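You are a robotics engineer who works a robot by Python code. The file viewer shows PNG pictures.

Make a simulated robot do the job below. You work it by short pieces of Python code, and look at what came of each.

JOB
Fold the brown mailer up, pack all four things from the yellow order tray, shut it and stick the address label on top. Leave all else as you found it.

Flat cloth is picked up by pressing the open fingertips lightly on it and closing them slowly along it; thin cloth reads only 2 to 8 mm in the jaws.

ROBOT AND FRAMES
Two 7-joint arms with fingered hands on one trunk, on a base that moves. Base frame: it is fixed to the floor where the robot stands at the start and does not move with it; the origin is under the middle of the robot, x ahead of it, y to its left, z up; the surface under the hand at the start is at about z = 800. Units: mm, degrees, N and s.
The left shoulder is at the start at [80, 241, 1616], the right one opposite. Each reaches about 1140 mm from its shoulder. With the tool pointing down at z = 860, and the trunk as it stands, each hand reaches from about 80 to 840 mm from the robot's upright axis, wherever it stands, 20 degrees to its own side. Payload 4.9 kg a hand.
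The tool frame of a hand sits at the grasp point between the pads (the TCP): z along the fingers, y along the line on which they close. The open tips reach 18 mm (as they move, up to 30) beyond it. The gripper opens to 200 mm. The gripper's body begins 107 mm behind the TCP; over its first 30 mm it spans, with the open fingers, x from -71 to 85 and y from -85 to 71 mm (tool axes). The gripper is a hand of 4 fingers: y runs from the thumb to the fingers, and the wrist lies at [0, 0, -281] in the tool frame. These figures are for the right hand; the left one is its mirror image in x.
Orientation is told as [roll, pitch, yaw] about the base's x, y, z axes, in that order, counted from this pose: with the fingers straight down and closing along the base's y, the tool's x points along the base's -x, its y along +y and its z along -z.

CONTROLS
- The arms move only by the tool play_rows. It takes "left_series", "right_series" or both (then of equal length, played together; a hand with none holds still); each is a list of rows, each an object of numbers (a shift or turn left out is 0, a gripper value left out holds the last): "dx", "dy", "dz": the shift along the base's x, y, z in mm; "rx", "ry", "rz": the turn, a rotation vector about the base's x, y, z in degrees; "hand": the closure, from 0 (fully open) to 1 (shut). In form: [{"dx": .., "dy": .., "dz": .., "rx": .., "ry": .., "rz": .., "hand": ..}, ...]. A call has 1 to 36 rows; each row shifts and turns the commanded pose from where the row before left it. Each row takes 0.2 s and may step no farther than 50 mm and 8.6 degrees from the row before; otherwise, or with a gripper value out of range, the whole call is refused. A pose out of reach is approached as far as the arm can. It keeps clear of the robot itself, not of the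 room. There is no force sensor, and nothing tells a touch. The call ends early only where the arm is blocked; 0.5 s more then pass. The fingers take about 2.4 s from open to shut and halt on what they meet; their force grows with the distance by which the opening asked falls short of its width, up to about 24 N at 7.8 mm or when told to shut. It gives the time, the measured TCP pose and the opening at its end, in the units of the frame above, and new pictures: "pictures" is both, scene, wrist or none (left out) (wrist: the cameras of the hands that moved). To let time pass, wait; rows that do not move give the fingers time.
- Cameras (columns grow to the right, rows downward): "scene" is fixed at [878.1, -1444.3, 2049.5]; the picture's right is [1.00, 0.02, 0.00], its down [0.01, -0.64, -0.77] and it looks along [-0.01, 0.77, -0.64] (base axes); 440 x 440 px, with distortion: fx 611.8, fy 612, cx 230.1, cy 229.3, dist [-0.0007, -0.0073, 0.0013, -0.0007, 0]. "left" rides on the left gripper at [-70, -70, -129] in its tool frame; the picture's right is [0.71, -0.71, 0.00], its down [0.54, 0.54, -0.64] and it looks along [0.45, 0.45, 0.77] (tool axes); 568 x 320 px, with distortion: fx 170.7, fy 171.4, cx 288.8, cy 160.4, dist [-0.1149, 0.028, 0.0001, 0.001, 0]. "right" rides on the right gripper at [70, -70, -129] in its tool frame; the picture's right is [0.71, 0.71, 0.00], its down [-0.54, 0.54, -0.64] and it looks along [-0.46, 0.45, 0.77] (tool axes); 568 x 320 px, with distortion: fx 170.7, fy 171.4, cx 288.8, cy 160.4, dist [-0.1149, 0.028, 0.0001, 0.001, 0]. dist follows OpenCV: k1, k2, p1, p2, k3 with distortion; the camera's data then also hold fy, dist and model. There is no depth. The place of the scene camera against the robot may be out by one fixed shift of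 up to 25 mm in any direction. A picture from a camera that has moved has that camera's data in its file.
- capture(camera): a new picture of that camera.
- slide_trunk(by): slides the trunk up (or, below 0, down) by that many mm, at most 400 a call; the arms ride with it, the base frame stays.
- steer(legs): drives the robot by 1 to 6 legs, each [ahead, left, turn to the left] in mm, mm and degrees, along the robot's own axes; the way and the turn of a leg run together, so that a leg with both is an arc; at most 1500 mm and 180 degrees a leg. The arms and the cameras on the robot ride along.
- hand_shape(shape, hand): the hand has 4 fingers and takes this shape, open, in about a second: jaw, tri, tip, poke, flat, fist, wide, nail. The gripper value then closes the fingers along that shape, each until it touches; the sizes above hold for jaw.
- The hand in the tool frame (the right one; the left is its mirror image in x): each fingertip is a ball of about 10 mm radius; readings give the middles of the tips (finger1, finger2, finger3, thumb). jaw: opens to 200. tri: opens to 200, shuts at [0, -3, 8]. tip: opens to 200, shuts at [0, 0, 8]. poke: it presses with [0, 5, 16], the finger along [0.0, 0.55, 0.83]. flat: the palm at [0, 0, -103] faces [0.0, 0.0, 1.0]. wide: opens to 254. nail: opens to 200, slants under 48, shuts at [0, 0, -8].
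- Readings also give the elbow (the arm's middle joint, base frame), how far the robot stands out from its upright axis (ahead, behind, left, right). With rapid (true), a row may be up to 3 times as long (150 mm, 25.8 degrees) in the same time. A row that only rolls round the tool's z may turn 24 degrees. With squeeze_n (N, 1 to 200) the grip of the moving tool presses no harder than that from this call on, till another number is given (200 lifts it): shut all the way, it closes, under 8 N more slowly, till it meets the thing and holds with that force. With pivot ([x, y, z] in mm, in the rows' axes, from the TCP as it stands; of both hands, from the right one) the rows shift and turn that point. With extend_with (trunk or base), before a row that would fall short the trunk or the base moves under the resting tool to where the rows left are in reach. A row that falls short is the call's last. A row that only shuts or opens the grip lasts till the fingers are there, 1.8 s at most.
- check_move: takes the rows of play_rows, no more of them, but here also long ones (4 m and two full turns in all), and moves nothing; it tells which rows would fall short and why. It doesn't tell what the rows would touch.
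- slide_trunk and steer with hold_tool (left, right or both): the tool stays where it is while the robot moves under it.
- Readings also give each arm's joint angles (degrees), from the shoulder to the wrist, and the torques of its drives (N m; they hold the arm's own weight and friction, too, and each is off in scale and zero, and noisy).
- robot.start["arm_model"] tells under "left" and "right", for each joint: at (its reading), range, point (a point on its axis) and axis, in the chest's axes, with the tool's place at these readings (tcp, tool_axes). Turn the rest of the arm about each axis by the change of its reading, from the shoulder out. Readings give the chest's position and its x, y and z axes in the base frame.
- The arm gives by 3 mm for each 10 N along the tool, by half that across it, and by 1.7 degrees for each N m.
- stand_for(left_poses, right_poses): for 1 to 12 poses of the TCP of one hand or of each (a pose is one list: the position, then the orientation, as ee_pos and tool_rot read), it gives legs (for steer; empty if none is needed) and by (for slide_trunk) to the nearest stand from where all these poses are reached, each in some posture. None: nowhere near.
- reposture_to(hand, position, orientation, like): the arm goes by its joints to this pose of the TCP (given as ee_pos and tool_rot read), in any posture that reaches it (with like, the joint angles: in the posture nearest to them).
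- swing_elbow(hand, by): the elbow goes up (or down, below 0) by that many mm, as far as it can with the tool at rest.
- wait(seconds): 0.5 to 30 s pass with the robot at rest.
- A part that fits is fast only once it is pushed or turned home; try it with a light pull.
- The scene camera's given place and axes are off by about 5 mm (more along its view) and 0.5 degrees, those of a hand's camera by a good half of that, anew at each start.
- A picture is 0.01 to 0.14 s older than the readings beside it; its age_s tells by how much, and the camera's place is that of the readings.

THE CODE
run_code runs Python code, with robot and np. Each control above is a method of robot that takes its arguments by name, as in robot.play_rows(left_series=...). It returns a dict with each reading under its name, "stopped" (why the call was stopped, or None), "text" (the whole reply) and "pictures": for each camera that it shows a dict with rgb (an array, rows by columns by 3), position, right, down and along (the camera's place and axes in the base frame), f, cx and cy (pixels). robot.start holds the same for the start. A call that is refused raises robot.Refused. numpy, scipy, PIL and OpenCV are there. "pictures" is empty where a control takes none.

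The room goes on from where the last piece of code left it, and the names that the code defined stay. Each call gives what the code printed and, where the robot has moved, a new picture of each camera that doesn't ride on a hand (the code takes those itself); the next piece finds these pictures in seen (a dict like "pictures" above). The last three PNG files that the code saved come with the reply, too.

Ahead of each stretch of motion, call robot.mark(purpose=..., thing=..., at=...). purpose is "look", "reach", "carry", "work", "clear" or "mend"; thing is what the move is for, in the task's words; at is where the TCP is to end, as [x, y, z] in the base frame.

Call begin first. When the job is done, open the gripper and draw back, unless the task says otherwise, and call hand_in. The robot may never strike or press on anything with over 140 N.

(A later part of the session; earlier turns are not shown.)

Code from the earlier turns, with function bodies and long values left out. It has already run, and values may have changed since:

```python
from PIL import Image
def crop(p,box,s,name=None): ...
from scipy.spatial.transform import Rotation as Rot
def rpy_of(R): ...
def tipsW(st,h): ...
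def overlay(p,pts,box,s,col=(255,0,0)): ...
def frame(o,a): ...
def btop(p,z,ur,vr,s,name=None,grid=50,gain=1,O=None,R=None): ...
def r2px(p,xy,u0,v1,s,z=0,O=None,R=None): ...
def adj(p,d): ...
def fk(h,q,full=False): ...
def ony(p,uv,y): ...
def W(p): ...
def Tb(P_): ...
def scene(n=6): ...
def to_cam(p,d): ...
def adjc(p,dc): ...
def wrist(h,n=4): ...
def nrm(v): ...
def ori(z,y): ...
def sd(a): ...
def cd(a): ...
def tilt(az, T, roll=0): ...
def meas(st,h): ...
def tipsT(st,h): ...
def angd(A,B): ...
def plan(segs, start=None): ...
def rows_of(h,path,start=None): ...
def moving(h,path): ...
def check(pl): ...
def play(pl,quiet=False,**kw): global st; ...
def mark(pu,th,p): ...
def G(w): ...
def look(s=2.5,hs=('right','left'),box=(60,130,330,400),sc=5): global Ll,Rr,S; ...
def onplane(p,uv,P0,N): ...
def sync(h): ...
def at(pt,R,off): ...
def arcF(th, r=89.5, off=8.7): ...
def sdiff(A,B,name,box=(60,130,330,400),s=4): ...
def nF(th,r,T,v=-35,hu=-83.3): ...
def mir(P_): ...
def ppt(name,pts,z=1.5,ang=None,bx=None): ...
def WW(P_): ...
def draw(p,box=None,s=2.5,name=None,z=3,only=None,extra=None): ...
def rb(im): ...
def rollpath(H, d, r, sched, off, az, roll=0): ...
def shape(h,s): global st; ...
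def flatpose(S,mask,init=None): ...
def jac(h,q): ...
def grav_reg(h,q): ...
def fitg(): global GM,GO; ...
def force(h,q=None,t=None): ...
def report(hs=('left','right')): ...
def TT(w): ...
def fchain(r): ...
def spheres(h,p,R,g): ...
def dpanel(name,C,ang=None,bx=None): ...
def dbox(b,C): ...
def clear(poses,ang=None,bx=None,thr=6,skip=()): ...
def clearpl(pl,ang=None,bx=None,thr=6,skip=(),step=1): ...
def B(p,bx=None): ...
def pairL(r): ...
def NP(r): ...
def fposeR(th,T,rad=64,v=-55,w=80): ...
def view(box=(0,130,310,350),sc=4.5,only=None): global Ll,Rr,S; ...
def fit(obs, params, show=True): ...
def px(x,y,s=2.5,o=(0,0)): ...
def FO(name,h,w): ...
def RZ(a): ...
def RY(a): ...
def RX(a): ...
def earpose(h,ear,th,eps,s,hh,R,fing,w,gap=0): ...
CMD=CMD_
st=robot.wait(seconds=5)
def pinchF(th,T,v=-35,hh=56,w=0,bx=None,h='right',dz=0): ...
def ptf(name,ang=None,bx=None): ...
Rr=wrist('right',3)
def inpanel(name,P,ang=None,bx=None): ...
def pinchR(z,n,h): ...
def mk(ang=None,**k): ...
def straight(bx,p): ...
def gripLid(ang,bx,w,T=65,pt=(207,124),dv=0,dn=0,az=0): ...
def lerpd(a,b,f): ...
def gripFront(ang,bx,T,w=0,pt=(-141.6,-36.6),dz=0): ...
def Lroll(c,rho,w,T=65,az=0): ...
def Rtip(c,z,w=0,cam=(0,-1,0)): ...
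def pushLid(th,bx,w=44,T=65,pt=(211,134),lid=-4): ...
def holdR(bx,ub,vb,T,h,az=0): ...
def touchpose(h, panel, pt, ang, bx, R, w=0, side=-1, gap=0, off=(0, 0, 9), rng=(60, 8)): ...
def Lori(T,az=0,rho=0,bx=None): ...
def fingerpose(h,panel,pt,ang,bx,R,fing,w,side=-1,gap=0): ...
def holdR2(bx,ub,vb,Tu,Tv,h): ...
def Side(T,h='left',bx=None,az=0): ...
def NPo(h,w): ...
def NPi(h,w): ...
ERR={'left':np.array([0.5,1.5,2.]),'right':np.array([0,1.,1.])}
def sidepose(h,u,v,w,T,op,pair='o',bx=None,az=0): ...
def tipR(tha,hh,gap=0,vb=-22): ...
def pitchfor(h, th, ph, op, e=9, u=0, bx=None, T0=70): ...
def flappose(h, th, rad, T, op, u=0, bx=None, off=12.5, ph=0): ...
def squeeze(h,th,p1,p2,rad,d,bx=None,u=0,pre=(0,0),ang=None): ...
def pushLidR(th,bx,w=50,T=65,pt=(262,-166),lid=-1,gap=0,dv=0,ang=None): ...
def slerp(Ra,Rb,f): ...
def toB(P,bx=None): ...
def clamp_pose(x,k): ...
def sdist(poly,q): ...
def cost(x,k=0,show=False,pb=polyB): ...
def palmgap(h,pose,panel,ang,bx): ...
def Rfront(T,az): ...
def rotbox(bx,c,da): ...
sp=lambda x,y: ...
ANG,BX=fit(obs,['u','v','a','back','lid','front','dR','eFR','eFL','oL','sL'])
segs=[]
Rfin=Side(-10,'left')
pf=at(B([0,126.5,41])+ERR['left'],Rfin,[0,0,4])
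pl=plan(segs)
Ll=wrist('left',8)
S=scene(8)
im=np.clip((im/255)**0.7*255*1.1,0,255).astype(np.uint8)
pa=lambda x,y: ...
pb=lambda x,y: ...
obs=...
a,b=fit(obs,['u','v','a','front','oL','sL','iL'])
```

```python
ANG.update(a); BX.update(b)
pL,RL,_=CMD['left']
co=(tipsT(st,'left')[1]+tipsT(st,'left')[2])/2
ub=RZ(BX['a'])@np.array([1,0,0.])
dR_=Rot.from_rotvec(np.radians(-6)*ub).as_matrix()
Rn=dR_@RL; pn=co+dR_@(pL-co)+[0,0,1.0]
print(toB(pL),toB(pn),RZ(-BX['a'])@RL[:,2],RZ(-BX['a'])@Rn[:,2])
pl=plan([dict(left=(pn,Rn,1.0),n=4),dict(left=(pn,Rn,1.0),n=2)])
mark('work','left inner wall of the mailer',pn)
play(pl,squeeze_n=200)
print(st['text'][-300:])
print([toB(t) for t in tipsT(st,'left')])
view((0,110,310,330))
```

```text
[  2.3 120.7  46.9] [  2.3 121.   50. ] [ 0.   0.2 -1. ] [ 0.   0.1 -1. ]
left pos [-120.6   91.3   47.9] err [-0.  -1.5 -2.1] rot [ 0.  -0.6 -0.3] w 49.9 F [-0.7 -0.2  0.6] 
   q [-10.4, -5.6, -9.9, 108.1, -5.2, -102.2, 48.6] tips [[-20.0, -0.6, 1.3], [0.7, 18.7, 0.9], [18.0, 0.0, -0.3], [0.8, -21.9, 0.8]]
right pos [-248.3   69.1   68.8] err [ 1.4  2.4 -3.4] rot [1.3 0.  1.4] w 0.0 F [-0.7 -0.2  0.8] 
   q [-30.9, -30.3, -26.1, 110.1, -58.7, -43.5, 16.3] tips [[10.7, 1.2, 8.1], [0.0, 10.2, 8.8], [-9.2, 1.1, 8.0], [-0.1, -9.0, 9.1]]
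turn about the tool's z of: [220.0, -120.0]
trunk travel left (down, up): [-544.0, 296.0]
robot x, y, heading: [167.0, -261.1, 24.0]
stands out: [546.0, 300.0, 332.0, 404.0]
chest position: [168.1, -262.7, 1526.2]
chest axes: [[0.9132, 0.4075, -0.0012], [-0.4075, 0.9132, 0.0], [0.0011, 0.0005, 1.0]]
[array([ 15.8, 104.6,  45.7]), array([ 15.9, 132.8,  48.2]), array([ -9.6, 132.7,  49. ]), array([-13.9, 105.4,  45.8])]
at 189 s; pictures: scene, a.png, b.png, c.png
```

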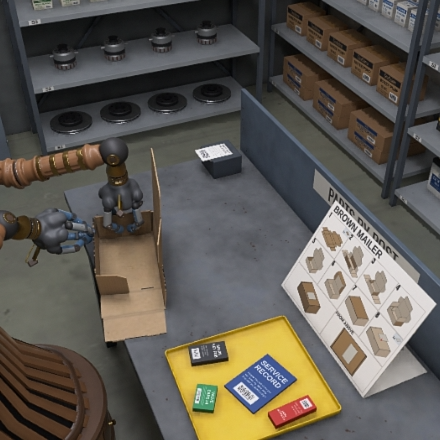

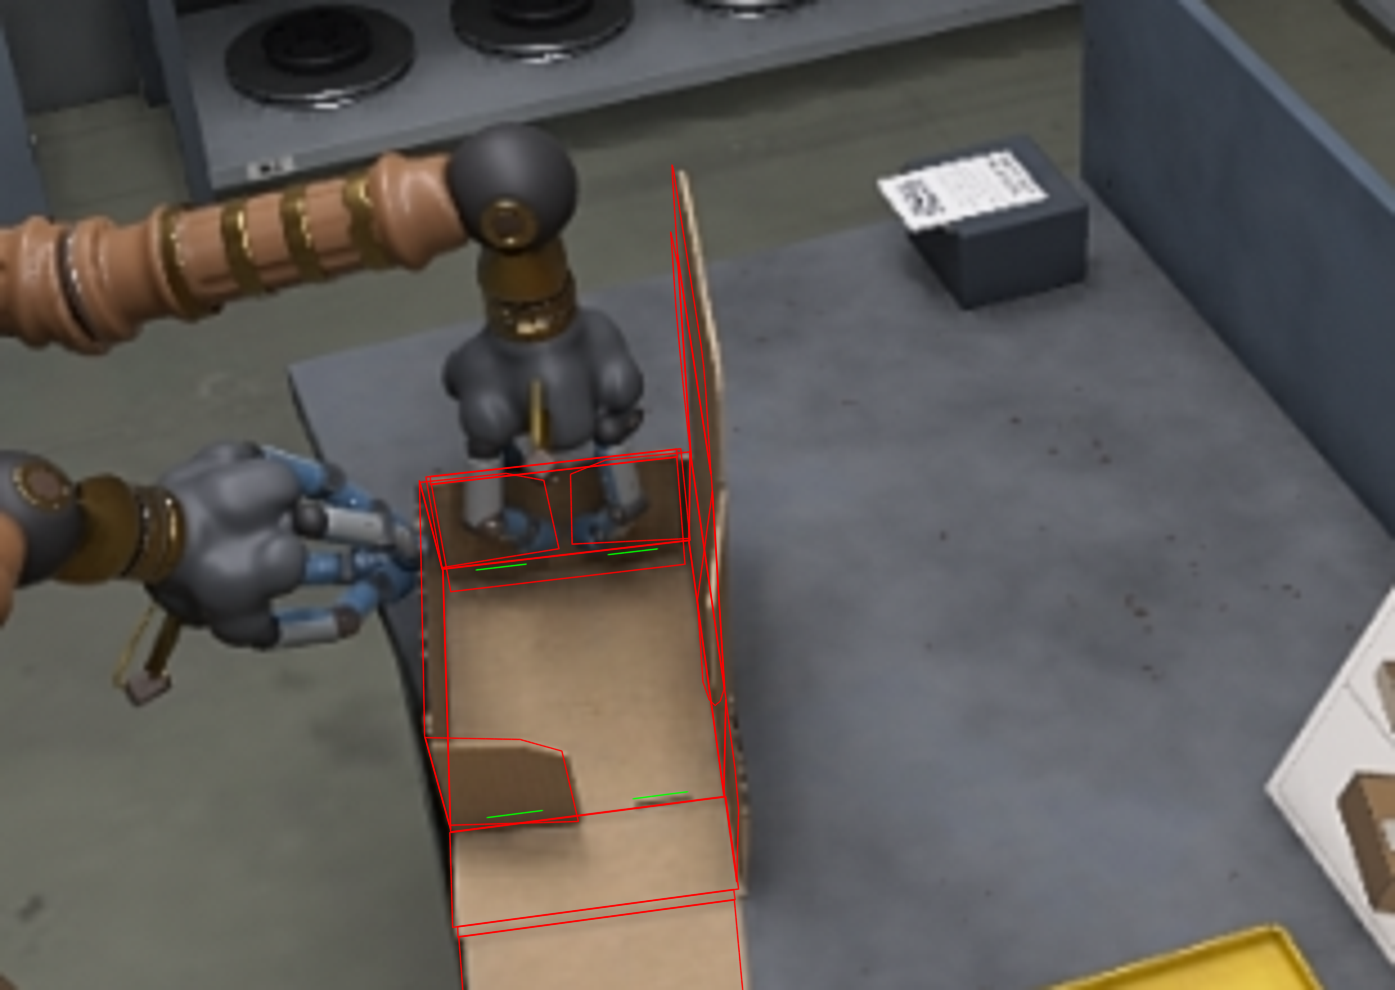

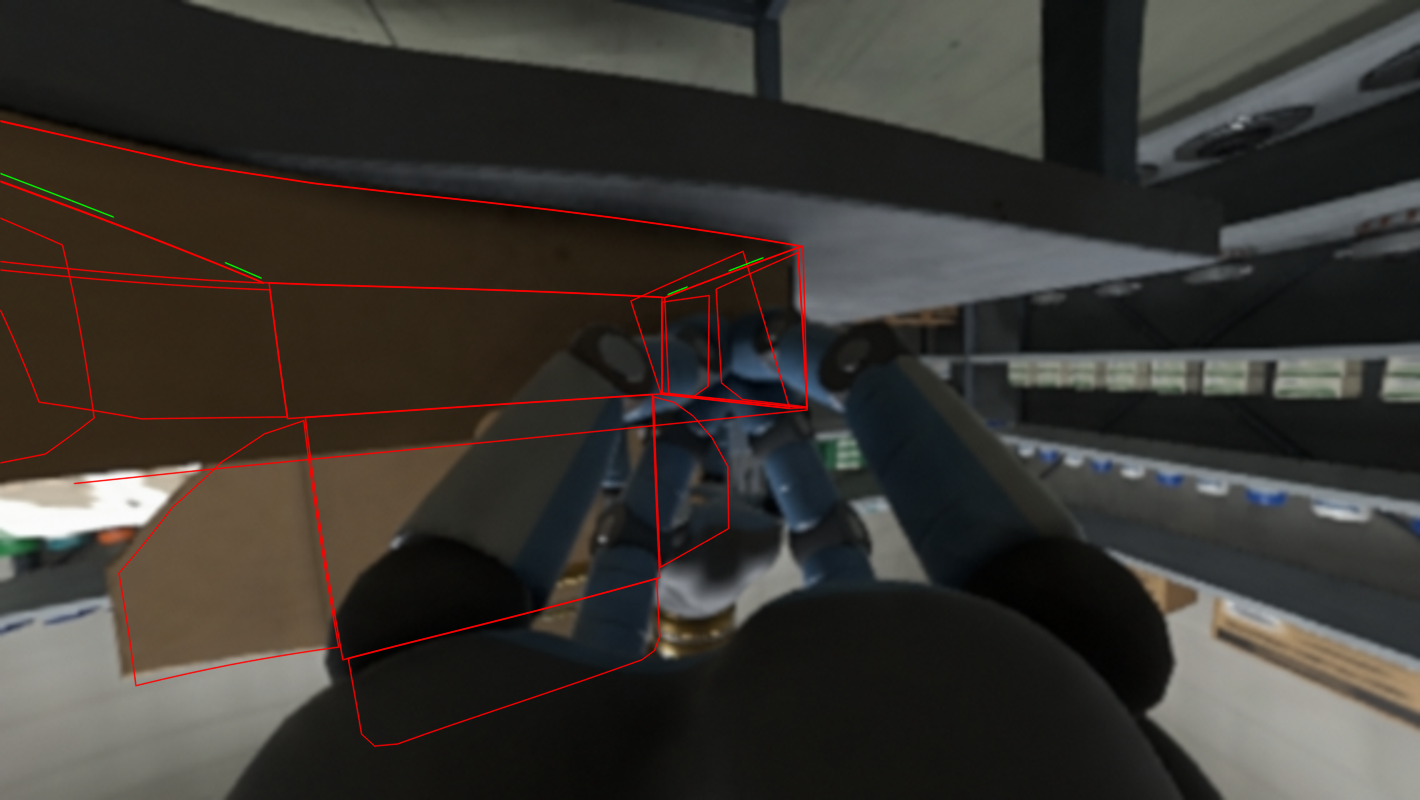

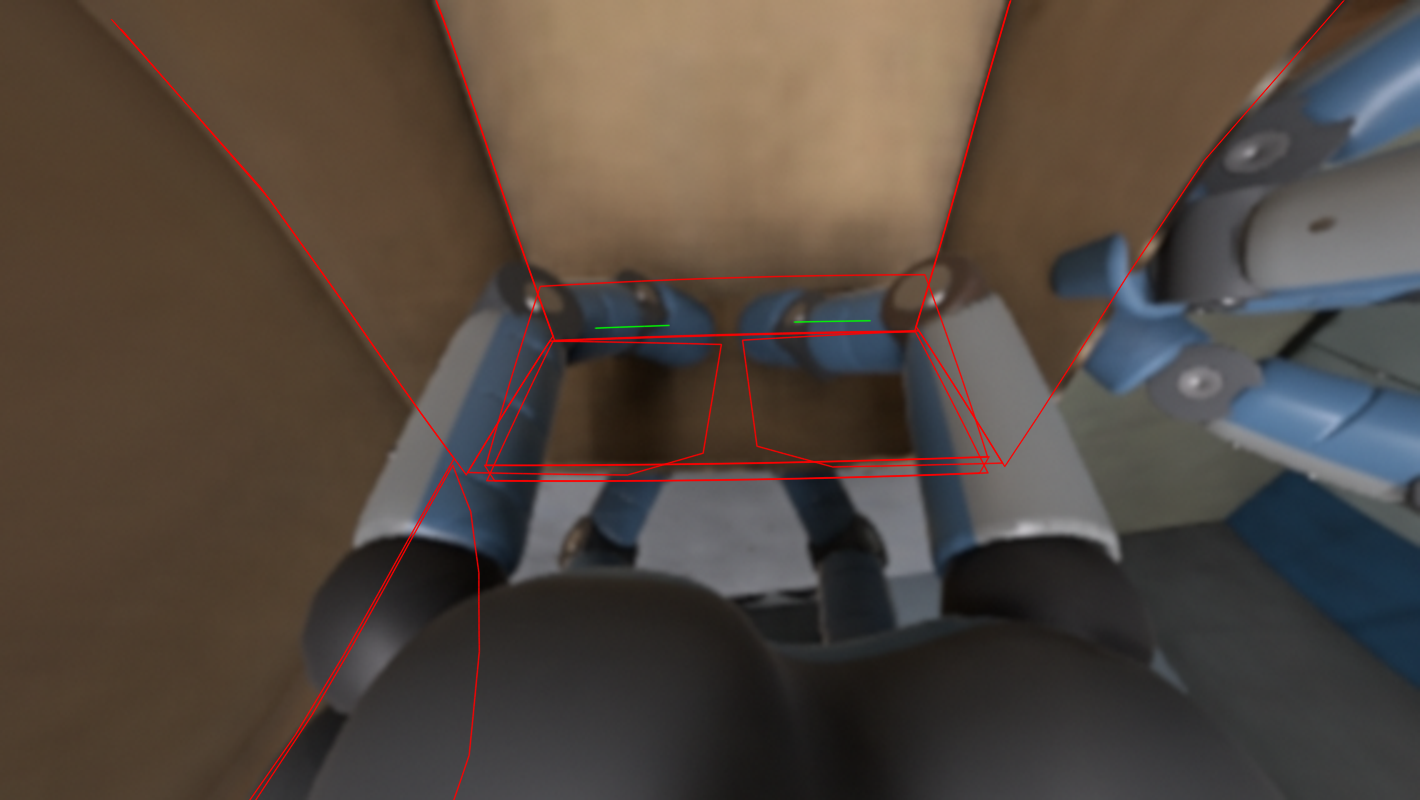

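```python
def enh(p,box,s,name,g=0.65,k=1.1):
    im=np.array(crop(p,box,s)).astype(float); im=np.clip((im/255)**g*255*k,0,255).astype(np.uint8); Image.fromarray(im).save(name)
print([k for k in st.keys()])
print(st['text'][:200])
Ll=wrist('left',8); S=scene(8)
enh(Ll,(180,70,400,220),6,'a.png',0.6); enh(S,(80,195,175,260),14,'b.png',0.7)
```

```text
['stopped', 'text', 't', 'left_ee_pos', 'left_tool_rot', 'left_gripper_width', 'left_shape', 'left_fingertips', 'left_joint angles', 'left_joint torques', 'left_elbow', 'right_ee_pos', 'right_tool_rot', 'right_gripper_width', 'right_shape', 'right_fingertips', 'right_joint angles', 'right_joint torques', 'right_elbow', "left joints allow a turn about the tool's z of", 'trunk travel left (down, up)', 'robot x, y, heading', 'stands out', 'chest position', 'chest axes', 'pictures']
t: 189.0
left_ee_pos: [552.5, 30.3, 847.9]
left_tool_rot: [3.5, 2.4, -36.5]
left_gripper_width: 49.9
left_shape: jaw
left_fingertips: [[-20.0, -0.6, 1.3], [0.7, 18.7, 0.9], [18.0, 0.0, -0.3], [0.8, -2
at 189 s; pictures: a.png, b.png
```

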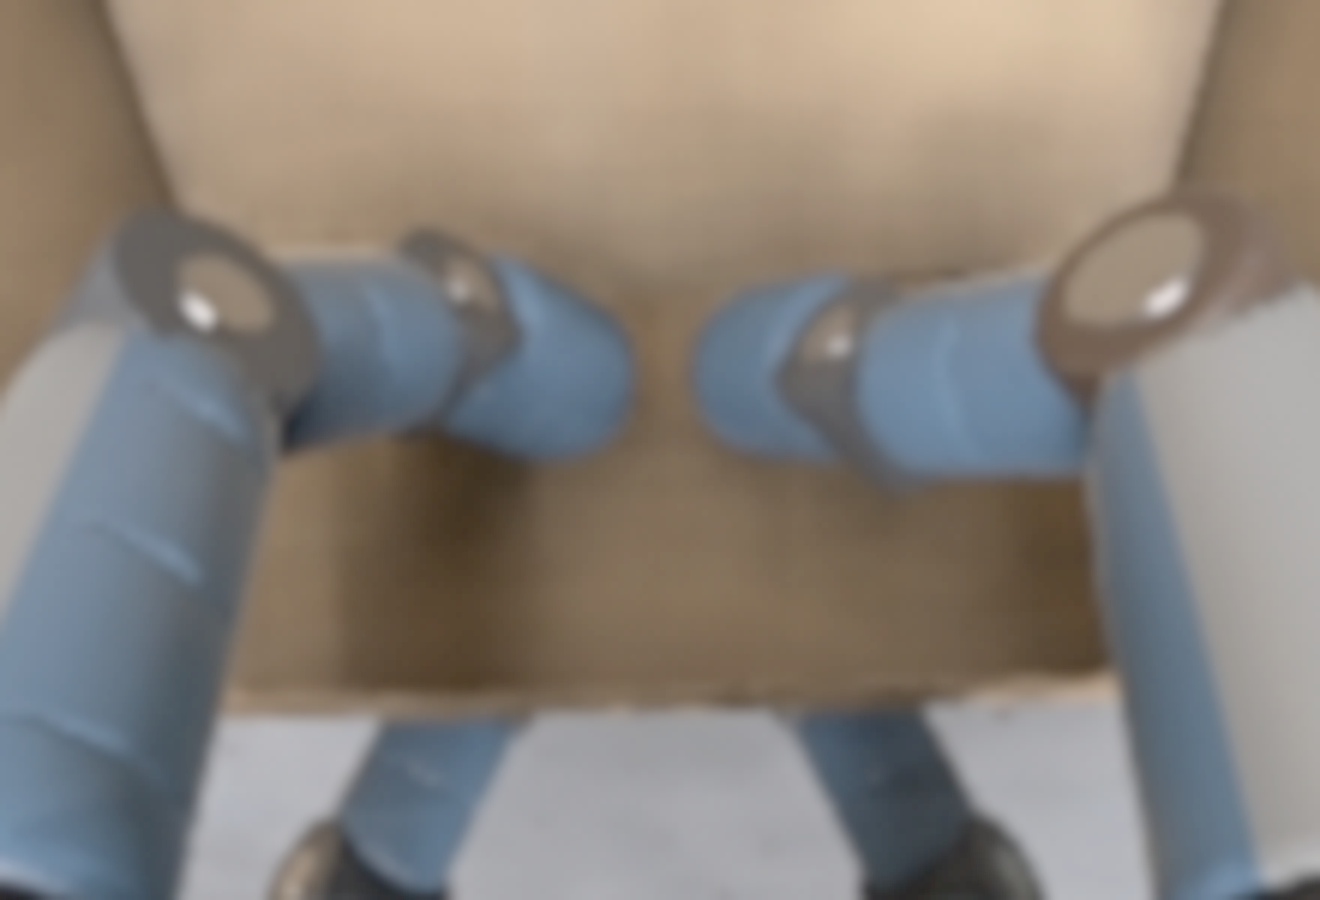

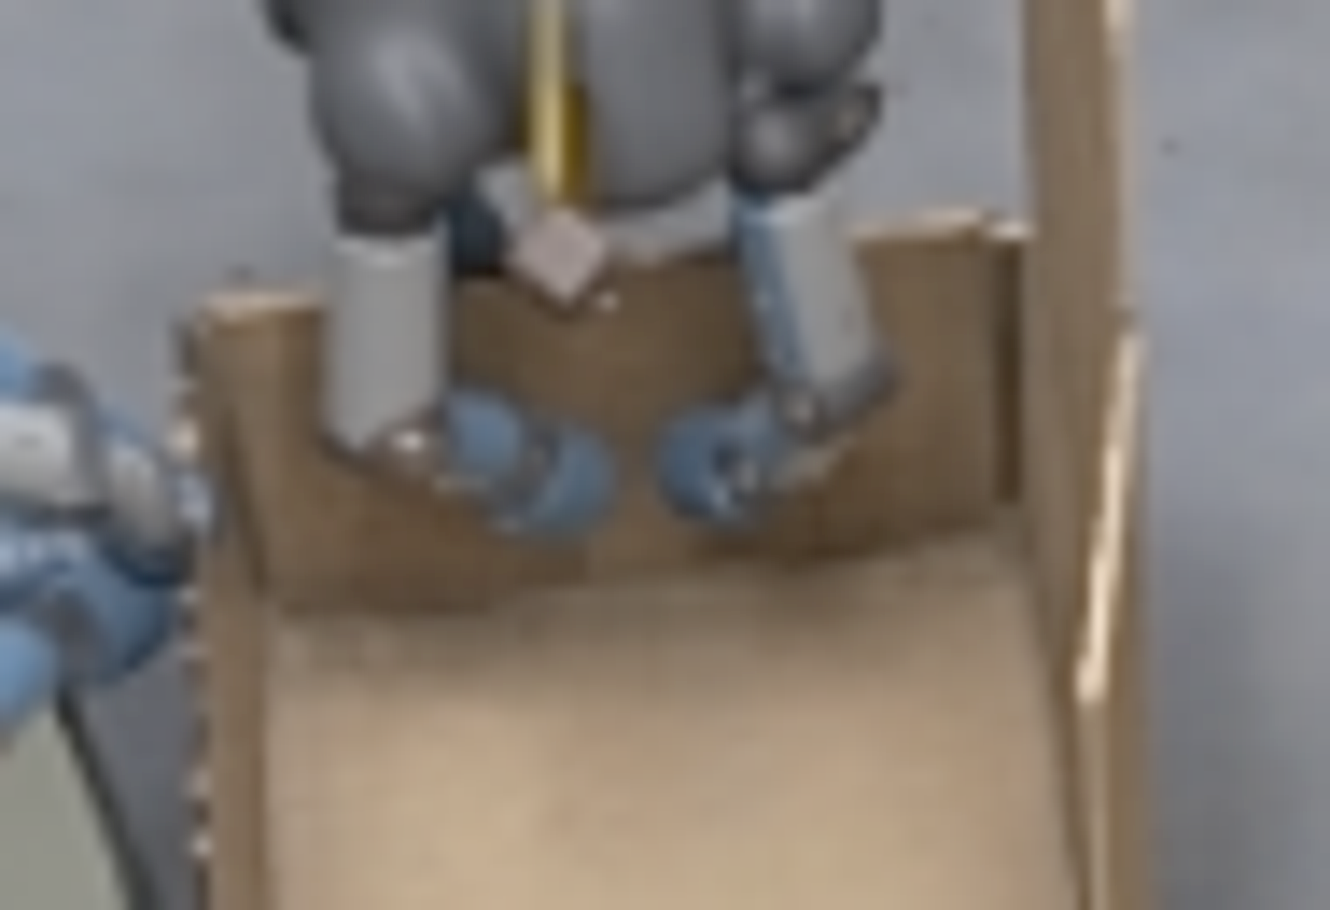

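```python
obs=[(S,'base',(28.5,-124.5),sp(636,803)),(S,'base',(63.5,-124.5),sp(692,797)),
(S,'front',(-168.5,-128),sp(430,741)),(S,'oR',(-87,-212.5),sp(458,930)),(S,'oR',(87,-212.5),sp(746,892)),
(S,'iL',((-81,304),(81,304)),pb(430,613)),(S,'iL',((-81,304),(81,304)),pb(850,560)),
(S,'sL',((-80,221),(80,221)),pb(270,312)),(S,'sL',((-80,221),(80,221)),pb(920,232)),
(Rr,'front',(-86.5,128),px(791,245)),
(Ll,'base',((86,0),(86,100)),px(437,10)),(Ll,'base',((86,0),(86,100)),px(522,255)),(Ll,'base',((-86.5,0),(-86.5,100)),px(1005,10)),(Ll,'base',((-86.5,0),(-86.5,100)),px(940,250)),
(Ll,'iL',((-81,304),(81,304)),pa(960,274)),(Ll,'sL',((-80,221),(80,221)),pa(660,703))]
a,b=fit(obs,['u','v','a','front','oL','sL','iL'])
print([toB(t,b) for t in tipsT(st,'left')])
for k,pt in (('oL',(0,212.5)),('sL',(0,221)),('iL',(0,301)),('iL',(0,304))): print(k,toB(ppt(k,[pt],1.5,a,b)[0],b))
```

```text
{'u': np.float64(-151.4), 'v': np.float64(-27.8), 'a': np.float64(-13.0), 'front': np.float64(87.3), 'oL': np.float64(91.9), 'sL': np.float64(49.2), 'iL': np.float64(120.7)} res [-0.1 -0.1 -0.1  0.3 -0.   0.1  0.4 -0.1 -0.  -0.2  0.1  0.   0.6  0.1  0.3  0.  -0.   0.4  0.3 -0.4  0.6 -0.2  0.   0.6 -0.3 -0.5 -0.  -0.2]
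[array([ 16.3, 107.8,  45.7]), array([ 16.8, 136. ,  48.2]), array([ -8.7, 136.3,  49. ]), array([-13.4, 109. ,  45.8])]
oL [  0.  128.3  83. ]
sL [  0.  121.7  88.3]
iL [ -0.  110.3   9.1]
iL [ -0.  109.9   6.1]
at 189 s; pictures: none, as the robot has not moved
```

```python
ANG.update(a); BX.update(b)
R1=Side(-5,'left'); R2=Side(-8,'left')
q1=(B([1,116,49])+ERR['left'],R1,G(56))
q2=(B([0,117,28])+ERR['left'],R2,G(50))
q3=(B([0,125,28])+ERR['left'],R2,1.0)
print(toB(CMD['left'][0]-ERR['left']))
mark('work','left inner wall of the mailer',q3[0])
play(plan([dict(left=q1),dict(left=q1),dict(left=q2,v=8)]))
print([toB(t) for t in tipsT(st,'left')])
play(plan([dict(left=q3),dict(left=q3,n=3)]))
print([toB(t) for t in tipsT(st,'left')])
print(st['text'][:100],'...',st['text'][-200:])
ANG.update(oL=90.5,sL=75,iL=104)
view((0,110,310,330))
enh(Ll,(180,70,400,220),6,'b.png',0.6); enh(S,(80,195,175,260),14,'c.png',0.7)
```

```text
[  2.9 122.8  48. ]
left pos [-124.7   86.8   26.9] err [-0.  -0.9 -3.1] rot [ 0.1 -0.1 -0.1] w 49.3 F [ 0.1 -0.1 -0.4] 
   q [-11.8, -5.1, -11.9, 104.6, -9.3, -100.9, 54.3] tips [[-33.8, -0.2, 7.7], [-0.5, 33.6, 7.7], [34.1, -0.1, 7.0], [-0.2, -34.3, 7.3]]
right pos [-248.3   69.1   68.8] err [ 1.4  2.4 -3.4] rot [1.3 0.  1.4] w 0.0 F [0.9 0.2 0.4] 
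   q [-30.9, -30.3, -26.1, 110.1, -58.6, -43.5, 16.3] tips [[10.7, 1.2, 8.1], [0.0, 10.2, 8.8], [-9.2, 1.1, 8.0], [-0.1, -9.0, 9.1]]
[array([24.1, 94.9, 15.9]), array([ 24.5, 141.9,  22.6]), array([-23.8, 142.5,  23.3]), array([-23.8,  94.6,  16.2])]
left pos [-123.    94.4   27.8] err [-0.2 -1.1 -2.2] rot [-0.  -0.3 -0. ] w 29.4 F [-1.8  0.9  0.9] 
   q [-11.3, -5.5, -11.2, 105.1, -9.1, -100.7, 53.2] tips [[-13.7, -3.8, 5.0], [2.5, 11.0, 5.2], [13.5, 0.8, 3.5], [-0.5, -19.3, 3.1]]
right pos [-248.8   69.1   69.1] err [ 1.   2.3 -3.1] rot [1.3 0.  1.3] w 0.0 F [ 0.9 -0.3 -0.9] 
   q [-30.9, -30.3, -26.2, 110.1, -58.8, -43.5, 16.4] tips [[10.7, 1.2, 8.1], [0.0, 10.2, 8.8], [-9.2, 1.1, 8.0], [-0.1, -9.0, 9.1]]
[array([  7.3, 113.9,  21.1]), array([  6.3, 135.6,  24. ]), array([ -8.7, 135.9,  25.7]), array([-13. , 112. ,  22.7])]
t: 193.5
left_ee_pos: [549.0, 32.1, 827.8]
left_tool_rot: [5.9, 5.5, -33.3]
left_gripper_width: 29.4 ... y, heading: [167.0, -261.1, 24.0]
stands out: [537.0, 300.0, 333.0, 404.0]
chest position: [168.0, -262.9, 1526.2]
chest axes: [[0.9132, 0.4075, -0.0011], [-0.4075, 0.9132, 0.0], [0.001, 0.0004, 1.0]]
at 194 s; pictures: scene, a.png, b.png, c.png
```

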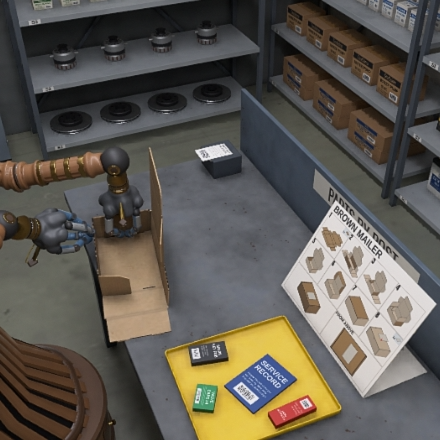

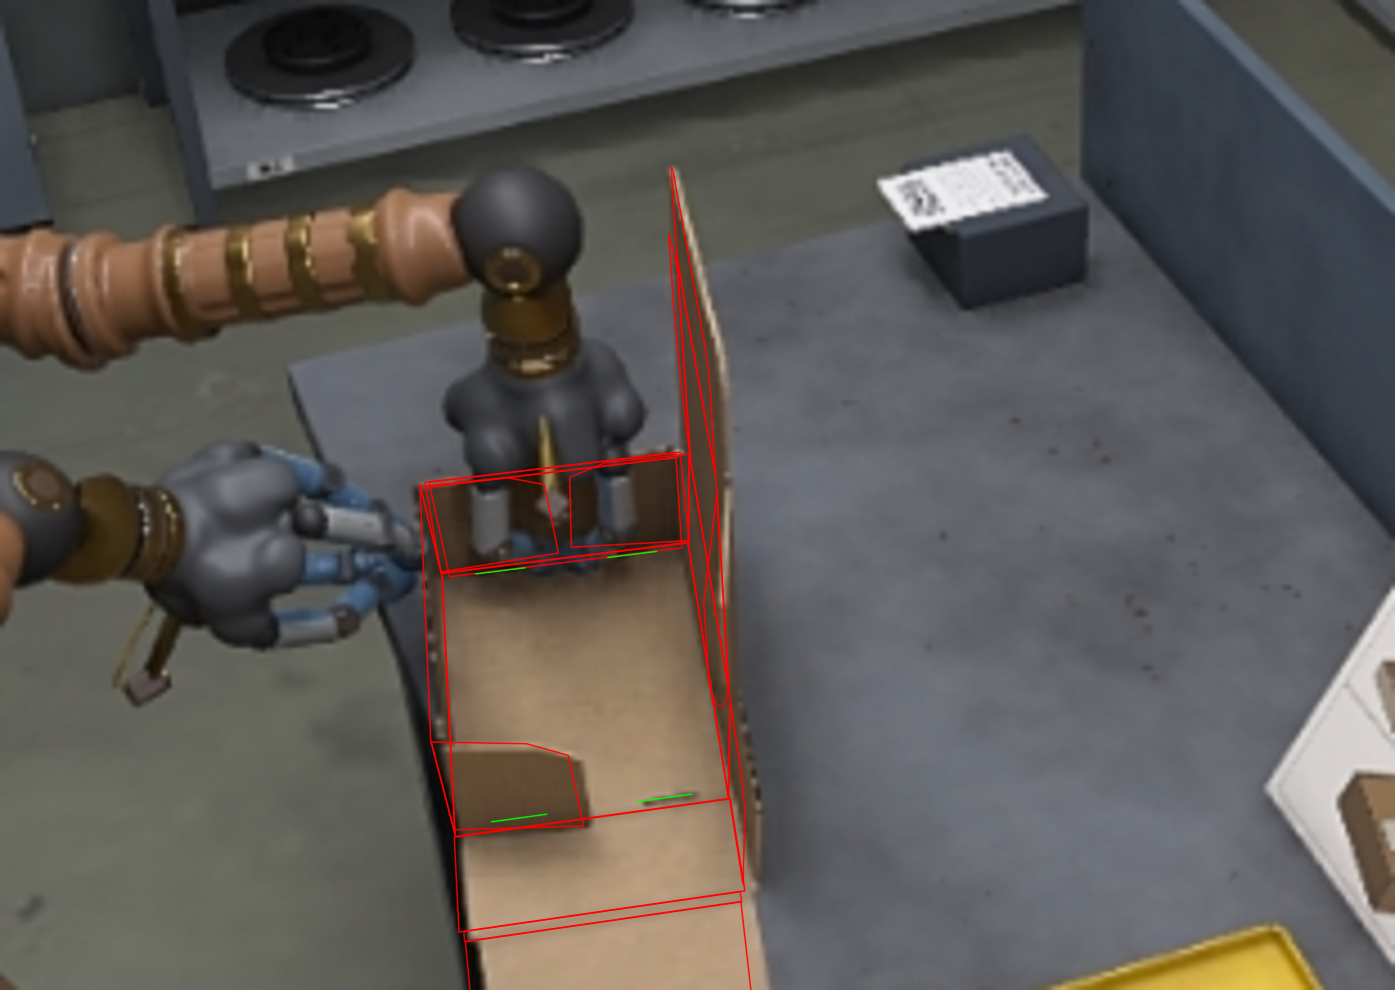

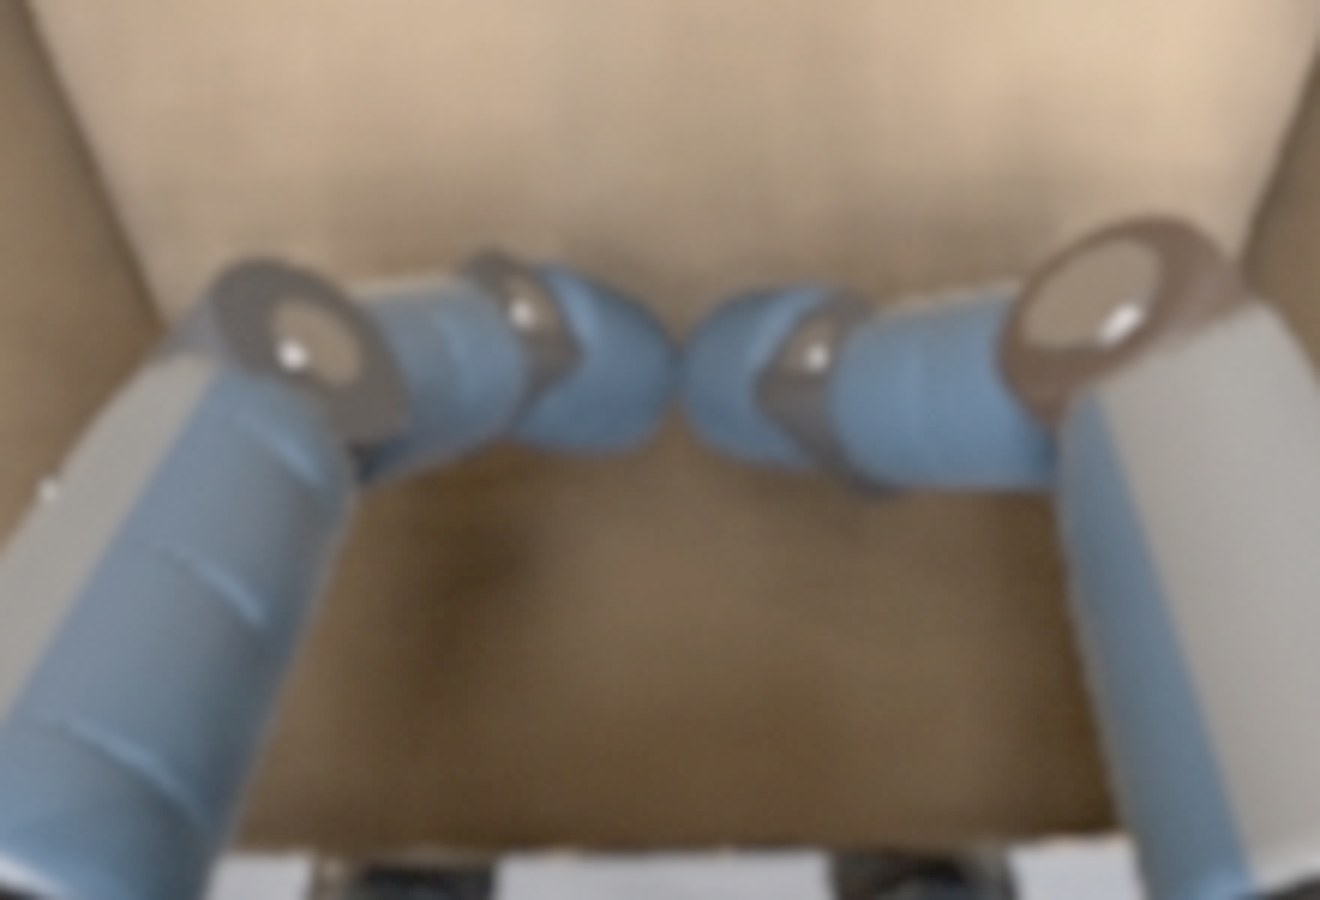

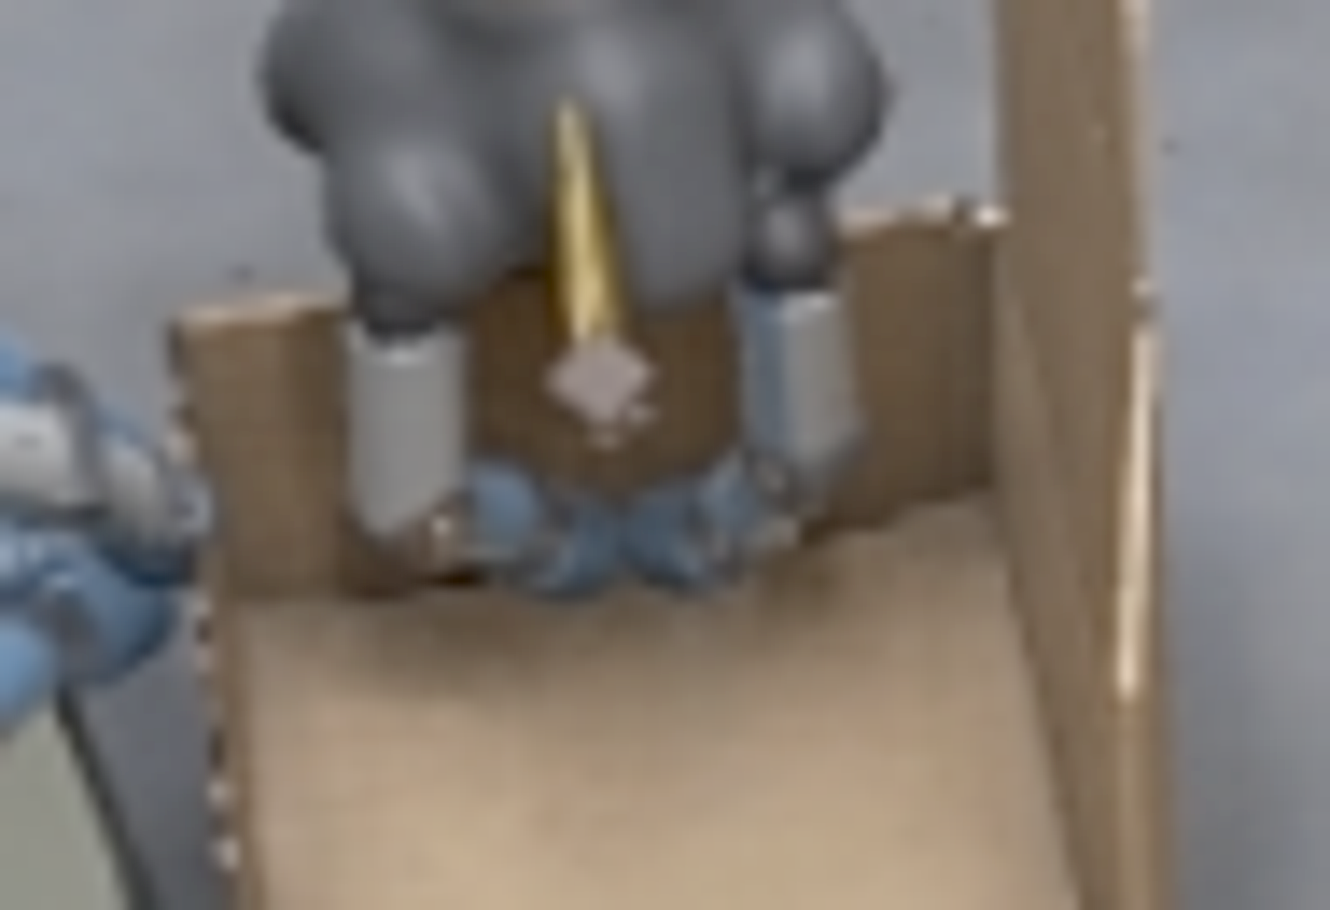

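```python
pL,RL,_=CMD['left']
tp=tipsT(st,'left'); co=(tp[1]+tp[2])/2
ub=RL@np.array([-1,1,0])/np.sqrt(2); print(ub)
dR_=Rot.from_rotvec(np.radians(7)*ub).as_matrix()
Rn=dR_@RL; pn=co+dR_@(pL-co)+[0,0,-4.0]
print(toB(pL),toB(pn),RZ(-BX['a'])@Rn[:,2])
mark('work','left inner wall of the mailer',pn)
play(plan([dict(left=(pn,Rn,1.0),n=4)]))
print(st['text'][:60],'...',st['text'][-200:])
print([toB(t) for t in tipsT(st,'left')])
view((0,110,310,330))
enh(Ll,(180,70,400,220),6,'b.png',0.6); enh(S,(80,195,175,260),14,'c.png',0.7)
```

```text
[ 1.  -0.2 -0. ]
[  0.2 126.6  30. ] [  0.2 126.   24.8] [-0.   0.3 -1. ]
left pos [-122.1   92.8   24.4] err [ 0.9 -2.2 -0.4] rot [-0.6 -0.3 -0.4] w 28.7 F [ 0.   0.6 -1.7] 
   q [-13.5, -4.8, -13.3, 102.9, -15.6, -100.8, 56.2] tips [[-13.8, -4.4, 5.4], [5.1, 12.4, 4.8], [13.9, 1.4, 4.6], [-0.6, -18.3, 2.8]]
right pos [-248.4   69.    68.7] err [ 1.4  2.3 -3.5] rot [1.3 0.  1.4] w 0.0 F [ 2.   0.4 -0.8] 
   q [-30.9, -30.3, -26.1, 110.1, -58.6, -43.5, 16.3] tips [[10.7, 1.2, 8.1], [0.0, 10.2, 8.8], [-9.2, 1.1, 8.0], [-0.1, -9.0, 9.1]]
t: 194.8
left_ee_pos: [550.5, 31.0, 824.4]
left_tool_rot: [1 ... heading: [167.0, -261.1, 24.0]
stands out: [534.0, 300.0, 335.0, 404.0]
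chest position: [168.0, -263.0, 1526.2]
chest axes: [[0.9132, 0.4075, -0.0011], [-0.4075, 0.9132, 0.0001], [0.001, 0.0004, 1.0]]
[array([  8.1, 112.9,  16. ]), array([  6.8, 137.2,  22.9]), array([ -7.2, 135.7,  22.6]), array([-11. , 111.9,  18.2])]
at 195 s; pictures: scene, a.png, b.png, c.png
```

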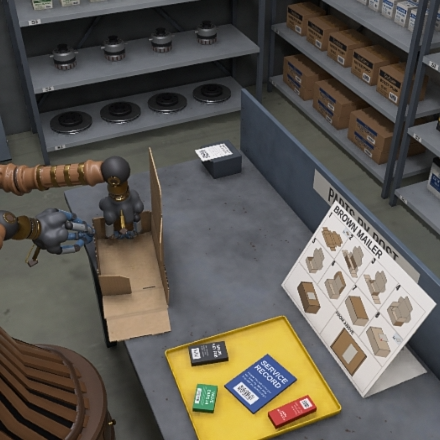

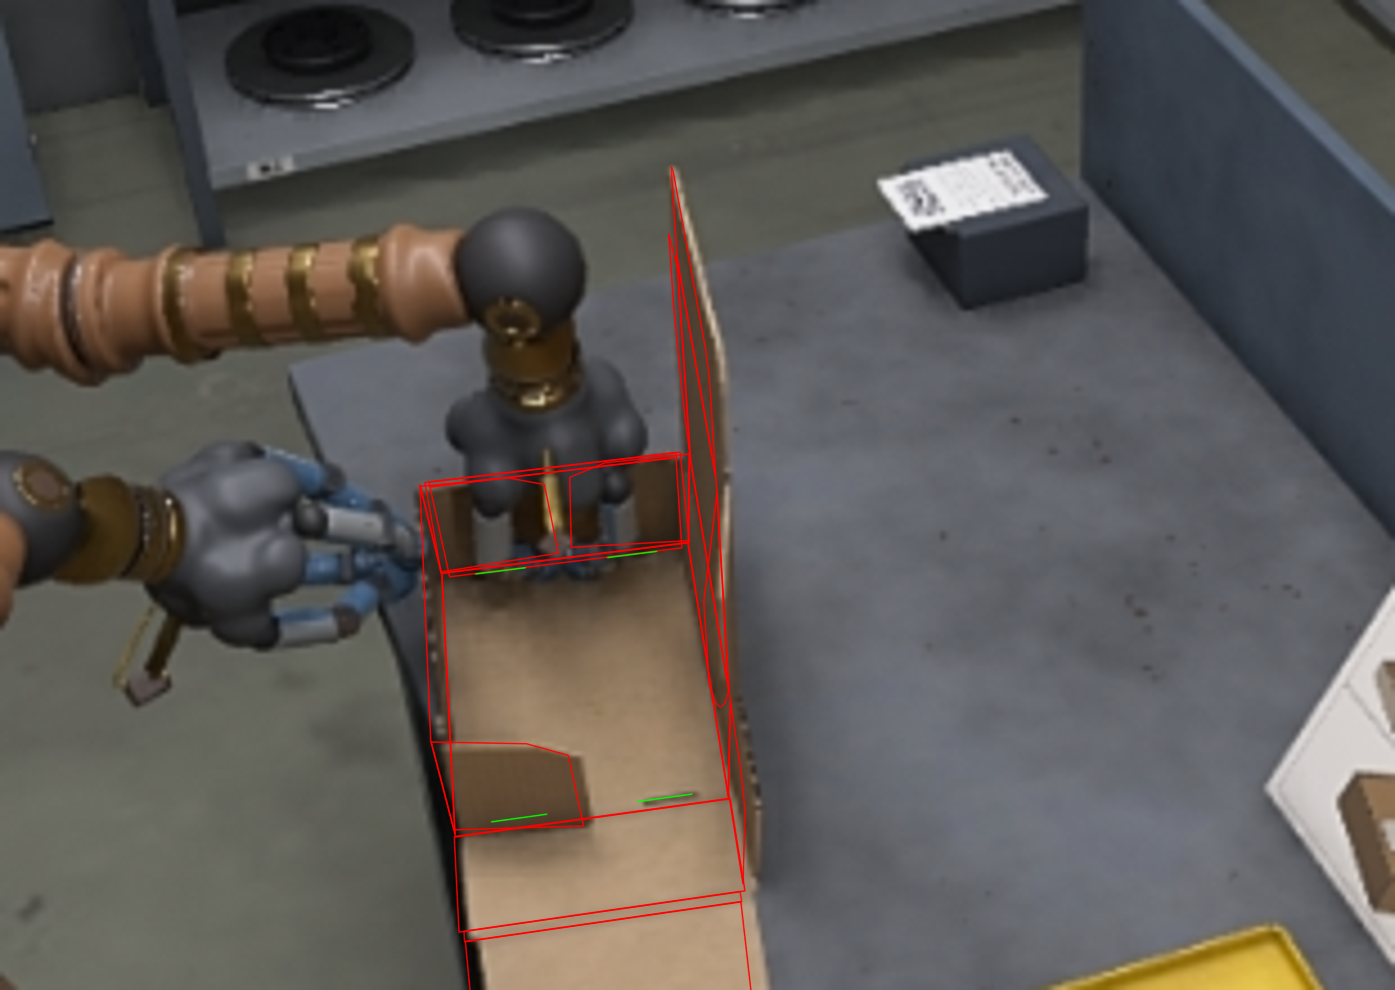

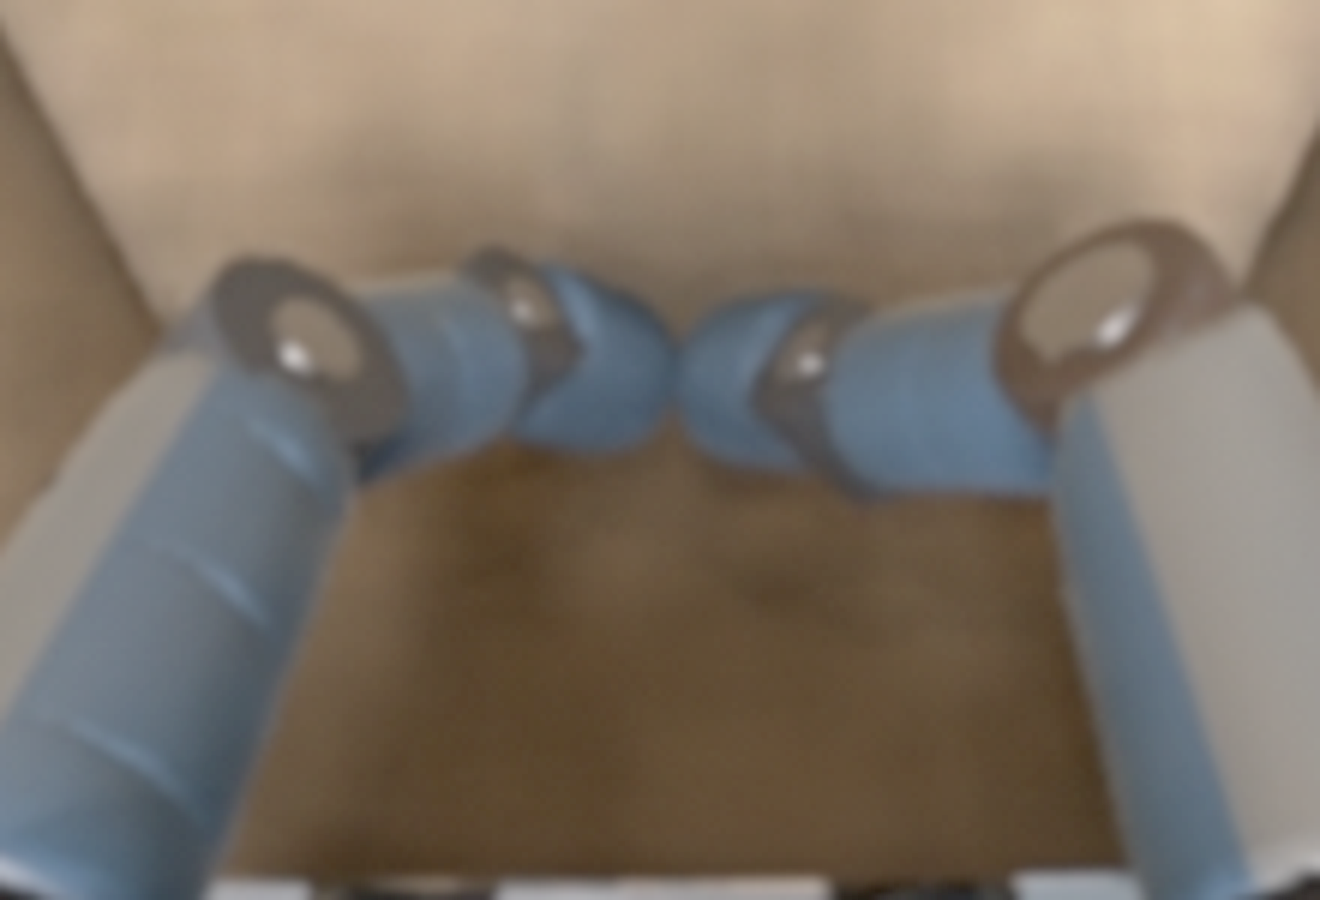

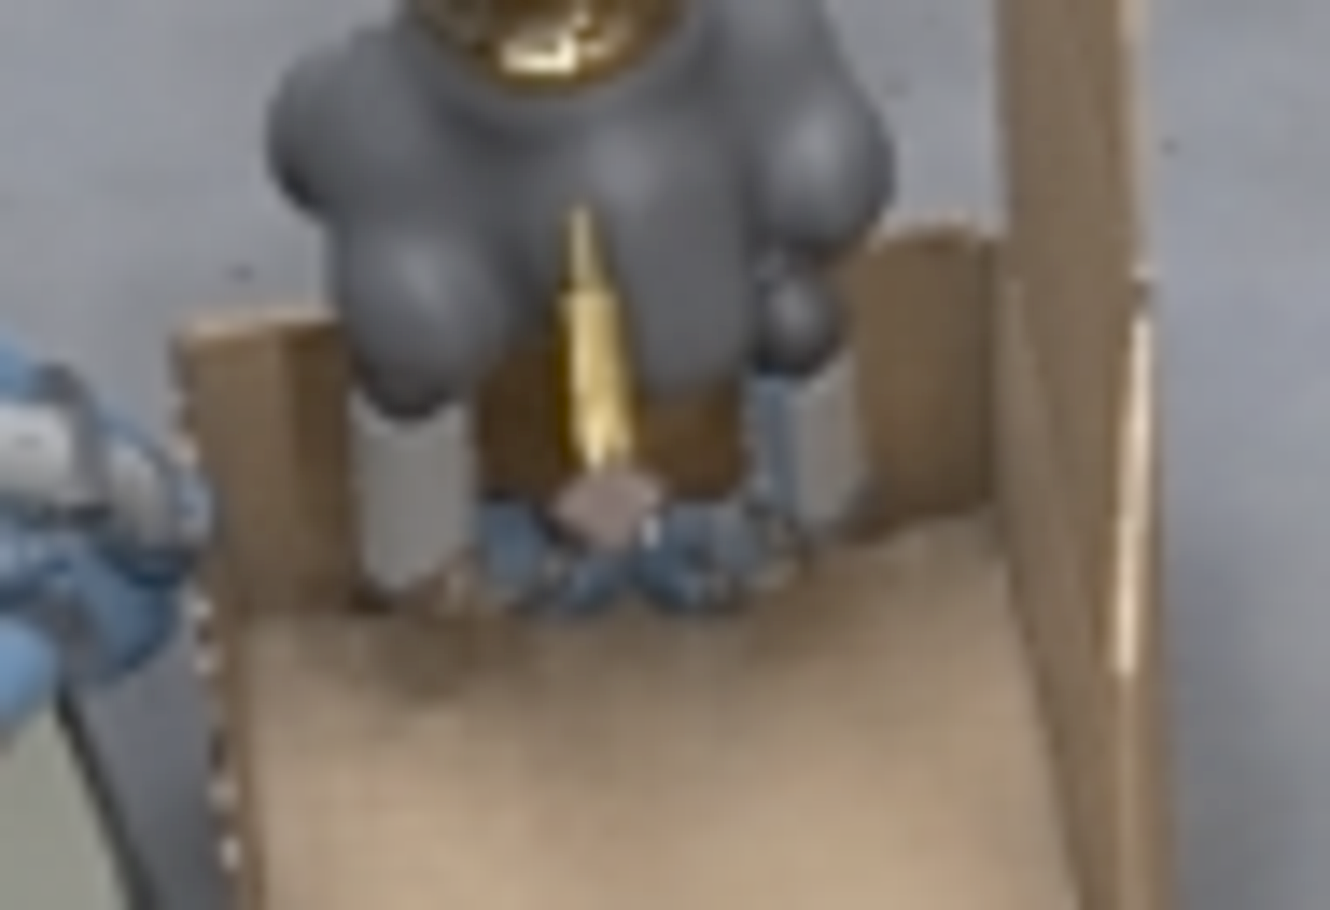

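```python
pL,RL,_=CMD['left']
pn=pL+[0,0,-3.5]
mark('work','left inner wall of the mailer',pn)
play(plan([dict(left=(pn,RL,1.0),n=3)]))
print(st['text'][:60],'...',st['text'][-120:])
print([toB(t) for t in tipsT(st,'left')])
S=scene(8); enh(S,(80,195,175,260),14,'c.png',0.7)
```

```text
left pos [-122.3   92.7   24.1] err [ 0.8 -2.3  2.8] rot [-0.8 -0.4 -0.5] w 28.6 F [ 0.6  0.7 -8.1] 
   q [-13.5, -4.8, -13.3, 102.9, -15.5, -100.6, 56.1] tips [[-13.8, -4.4, 5.4], [5.1, 12.4, 4.8], [15.0, 1.3, 4.5], [-0.6, -18.3, 2.8]]
right pos [-248.9   69.1   68.7] err [ 0.9  2.4 -3.5] rot [1.3 0.  1.4] w 0.0 F [-1.2 -1.   2. ] 
   q [-30.9, -30.3, -26.1, 110.0, -58.6, -43.4, 16.3] tips [[10.7, 1.2, 8.1], [0.0, 10.2, 8.8], [-9.2, 1.1, 8.0], [-0.1, -9.0, 9.1]]
t: 195.9
left_ee_pos: [550.4, 30.9, 824.1]
left_tool_rot: [1 ... ition: [167.5, -262.6, 1526.5]
chest axes: [[0.9132, 0.4075, -0.0005], [-0.4075, 0.9132, 0.0001], [0.0005, 0.0001, 1.0]]
[array([  8. , 112.8,  15.7]), array([  6.7, 137.1,  22.6]), array([ -8.2, 136.3,  22.5]), array([-11.2, 111.8,  18. ])]
at 196 s; pictures: scene, c.png
```

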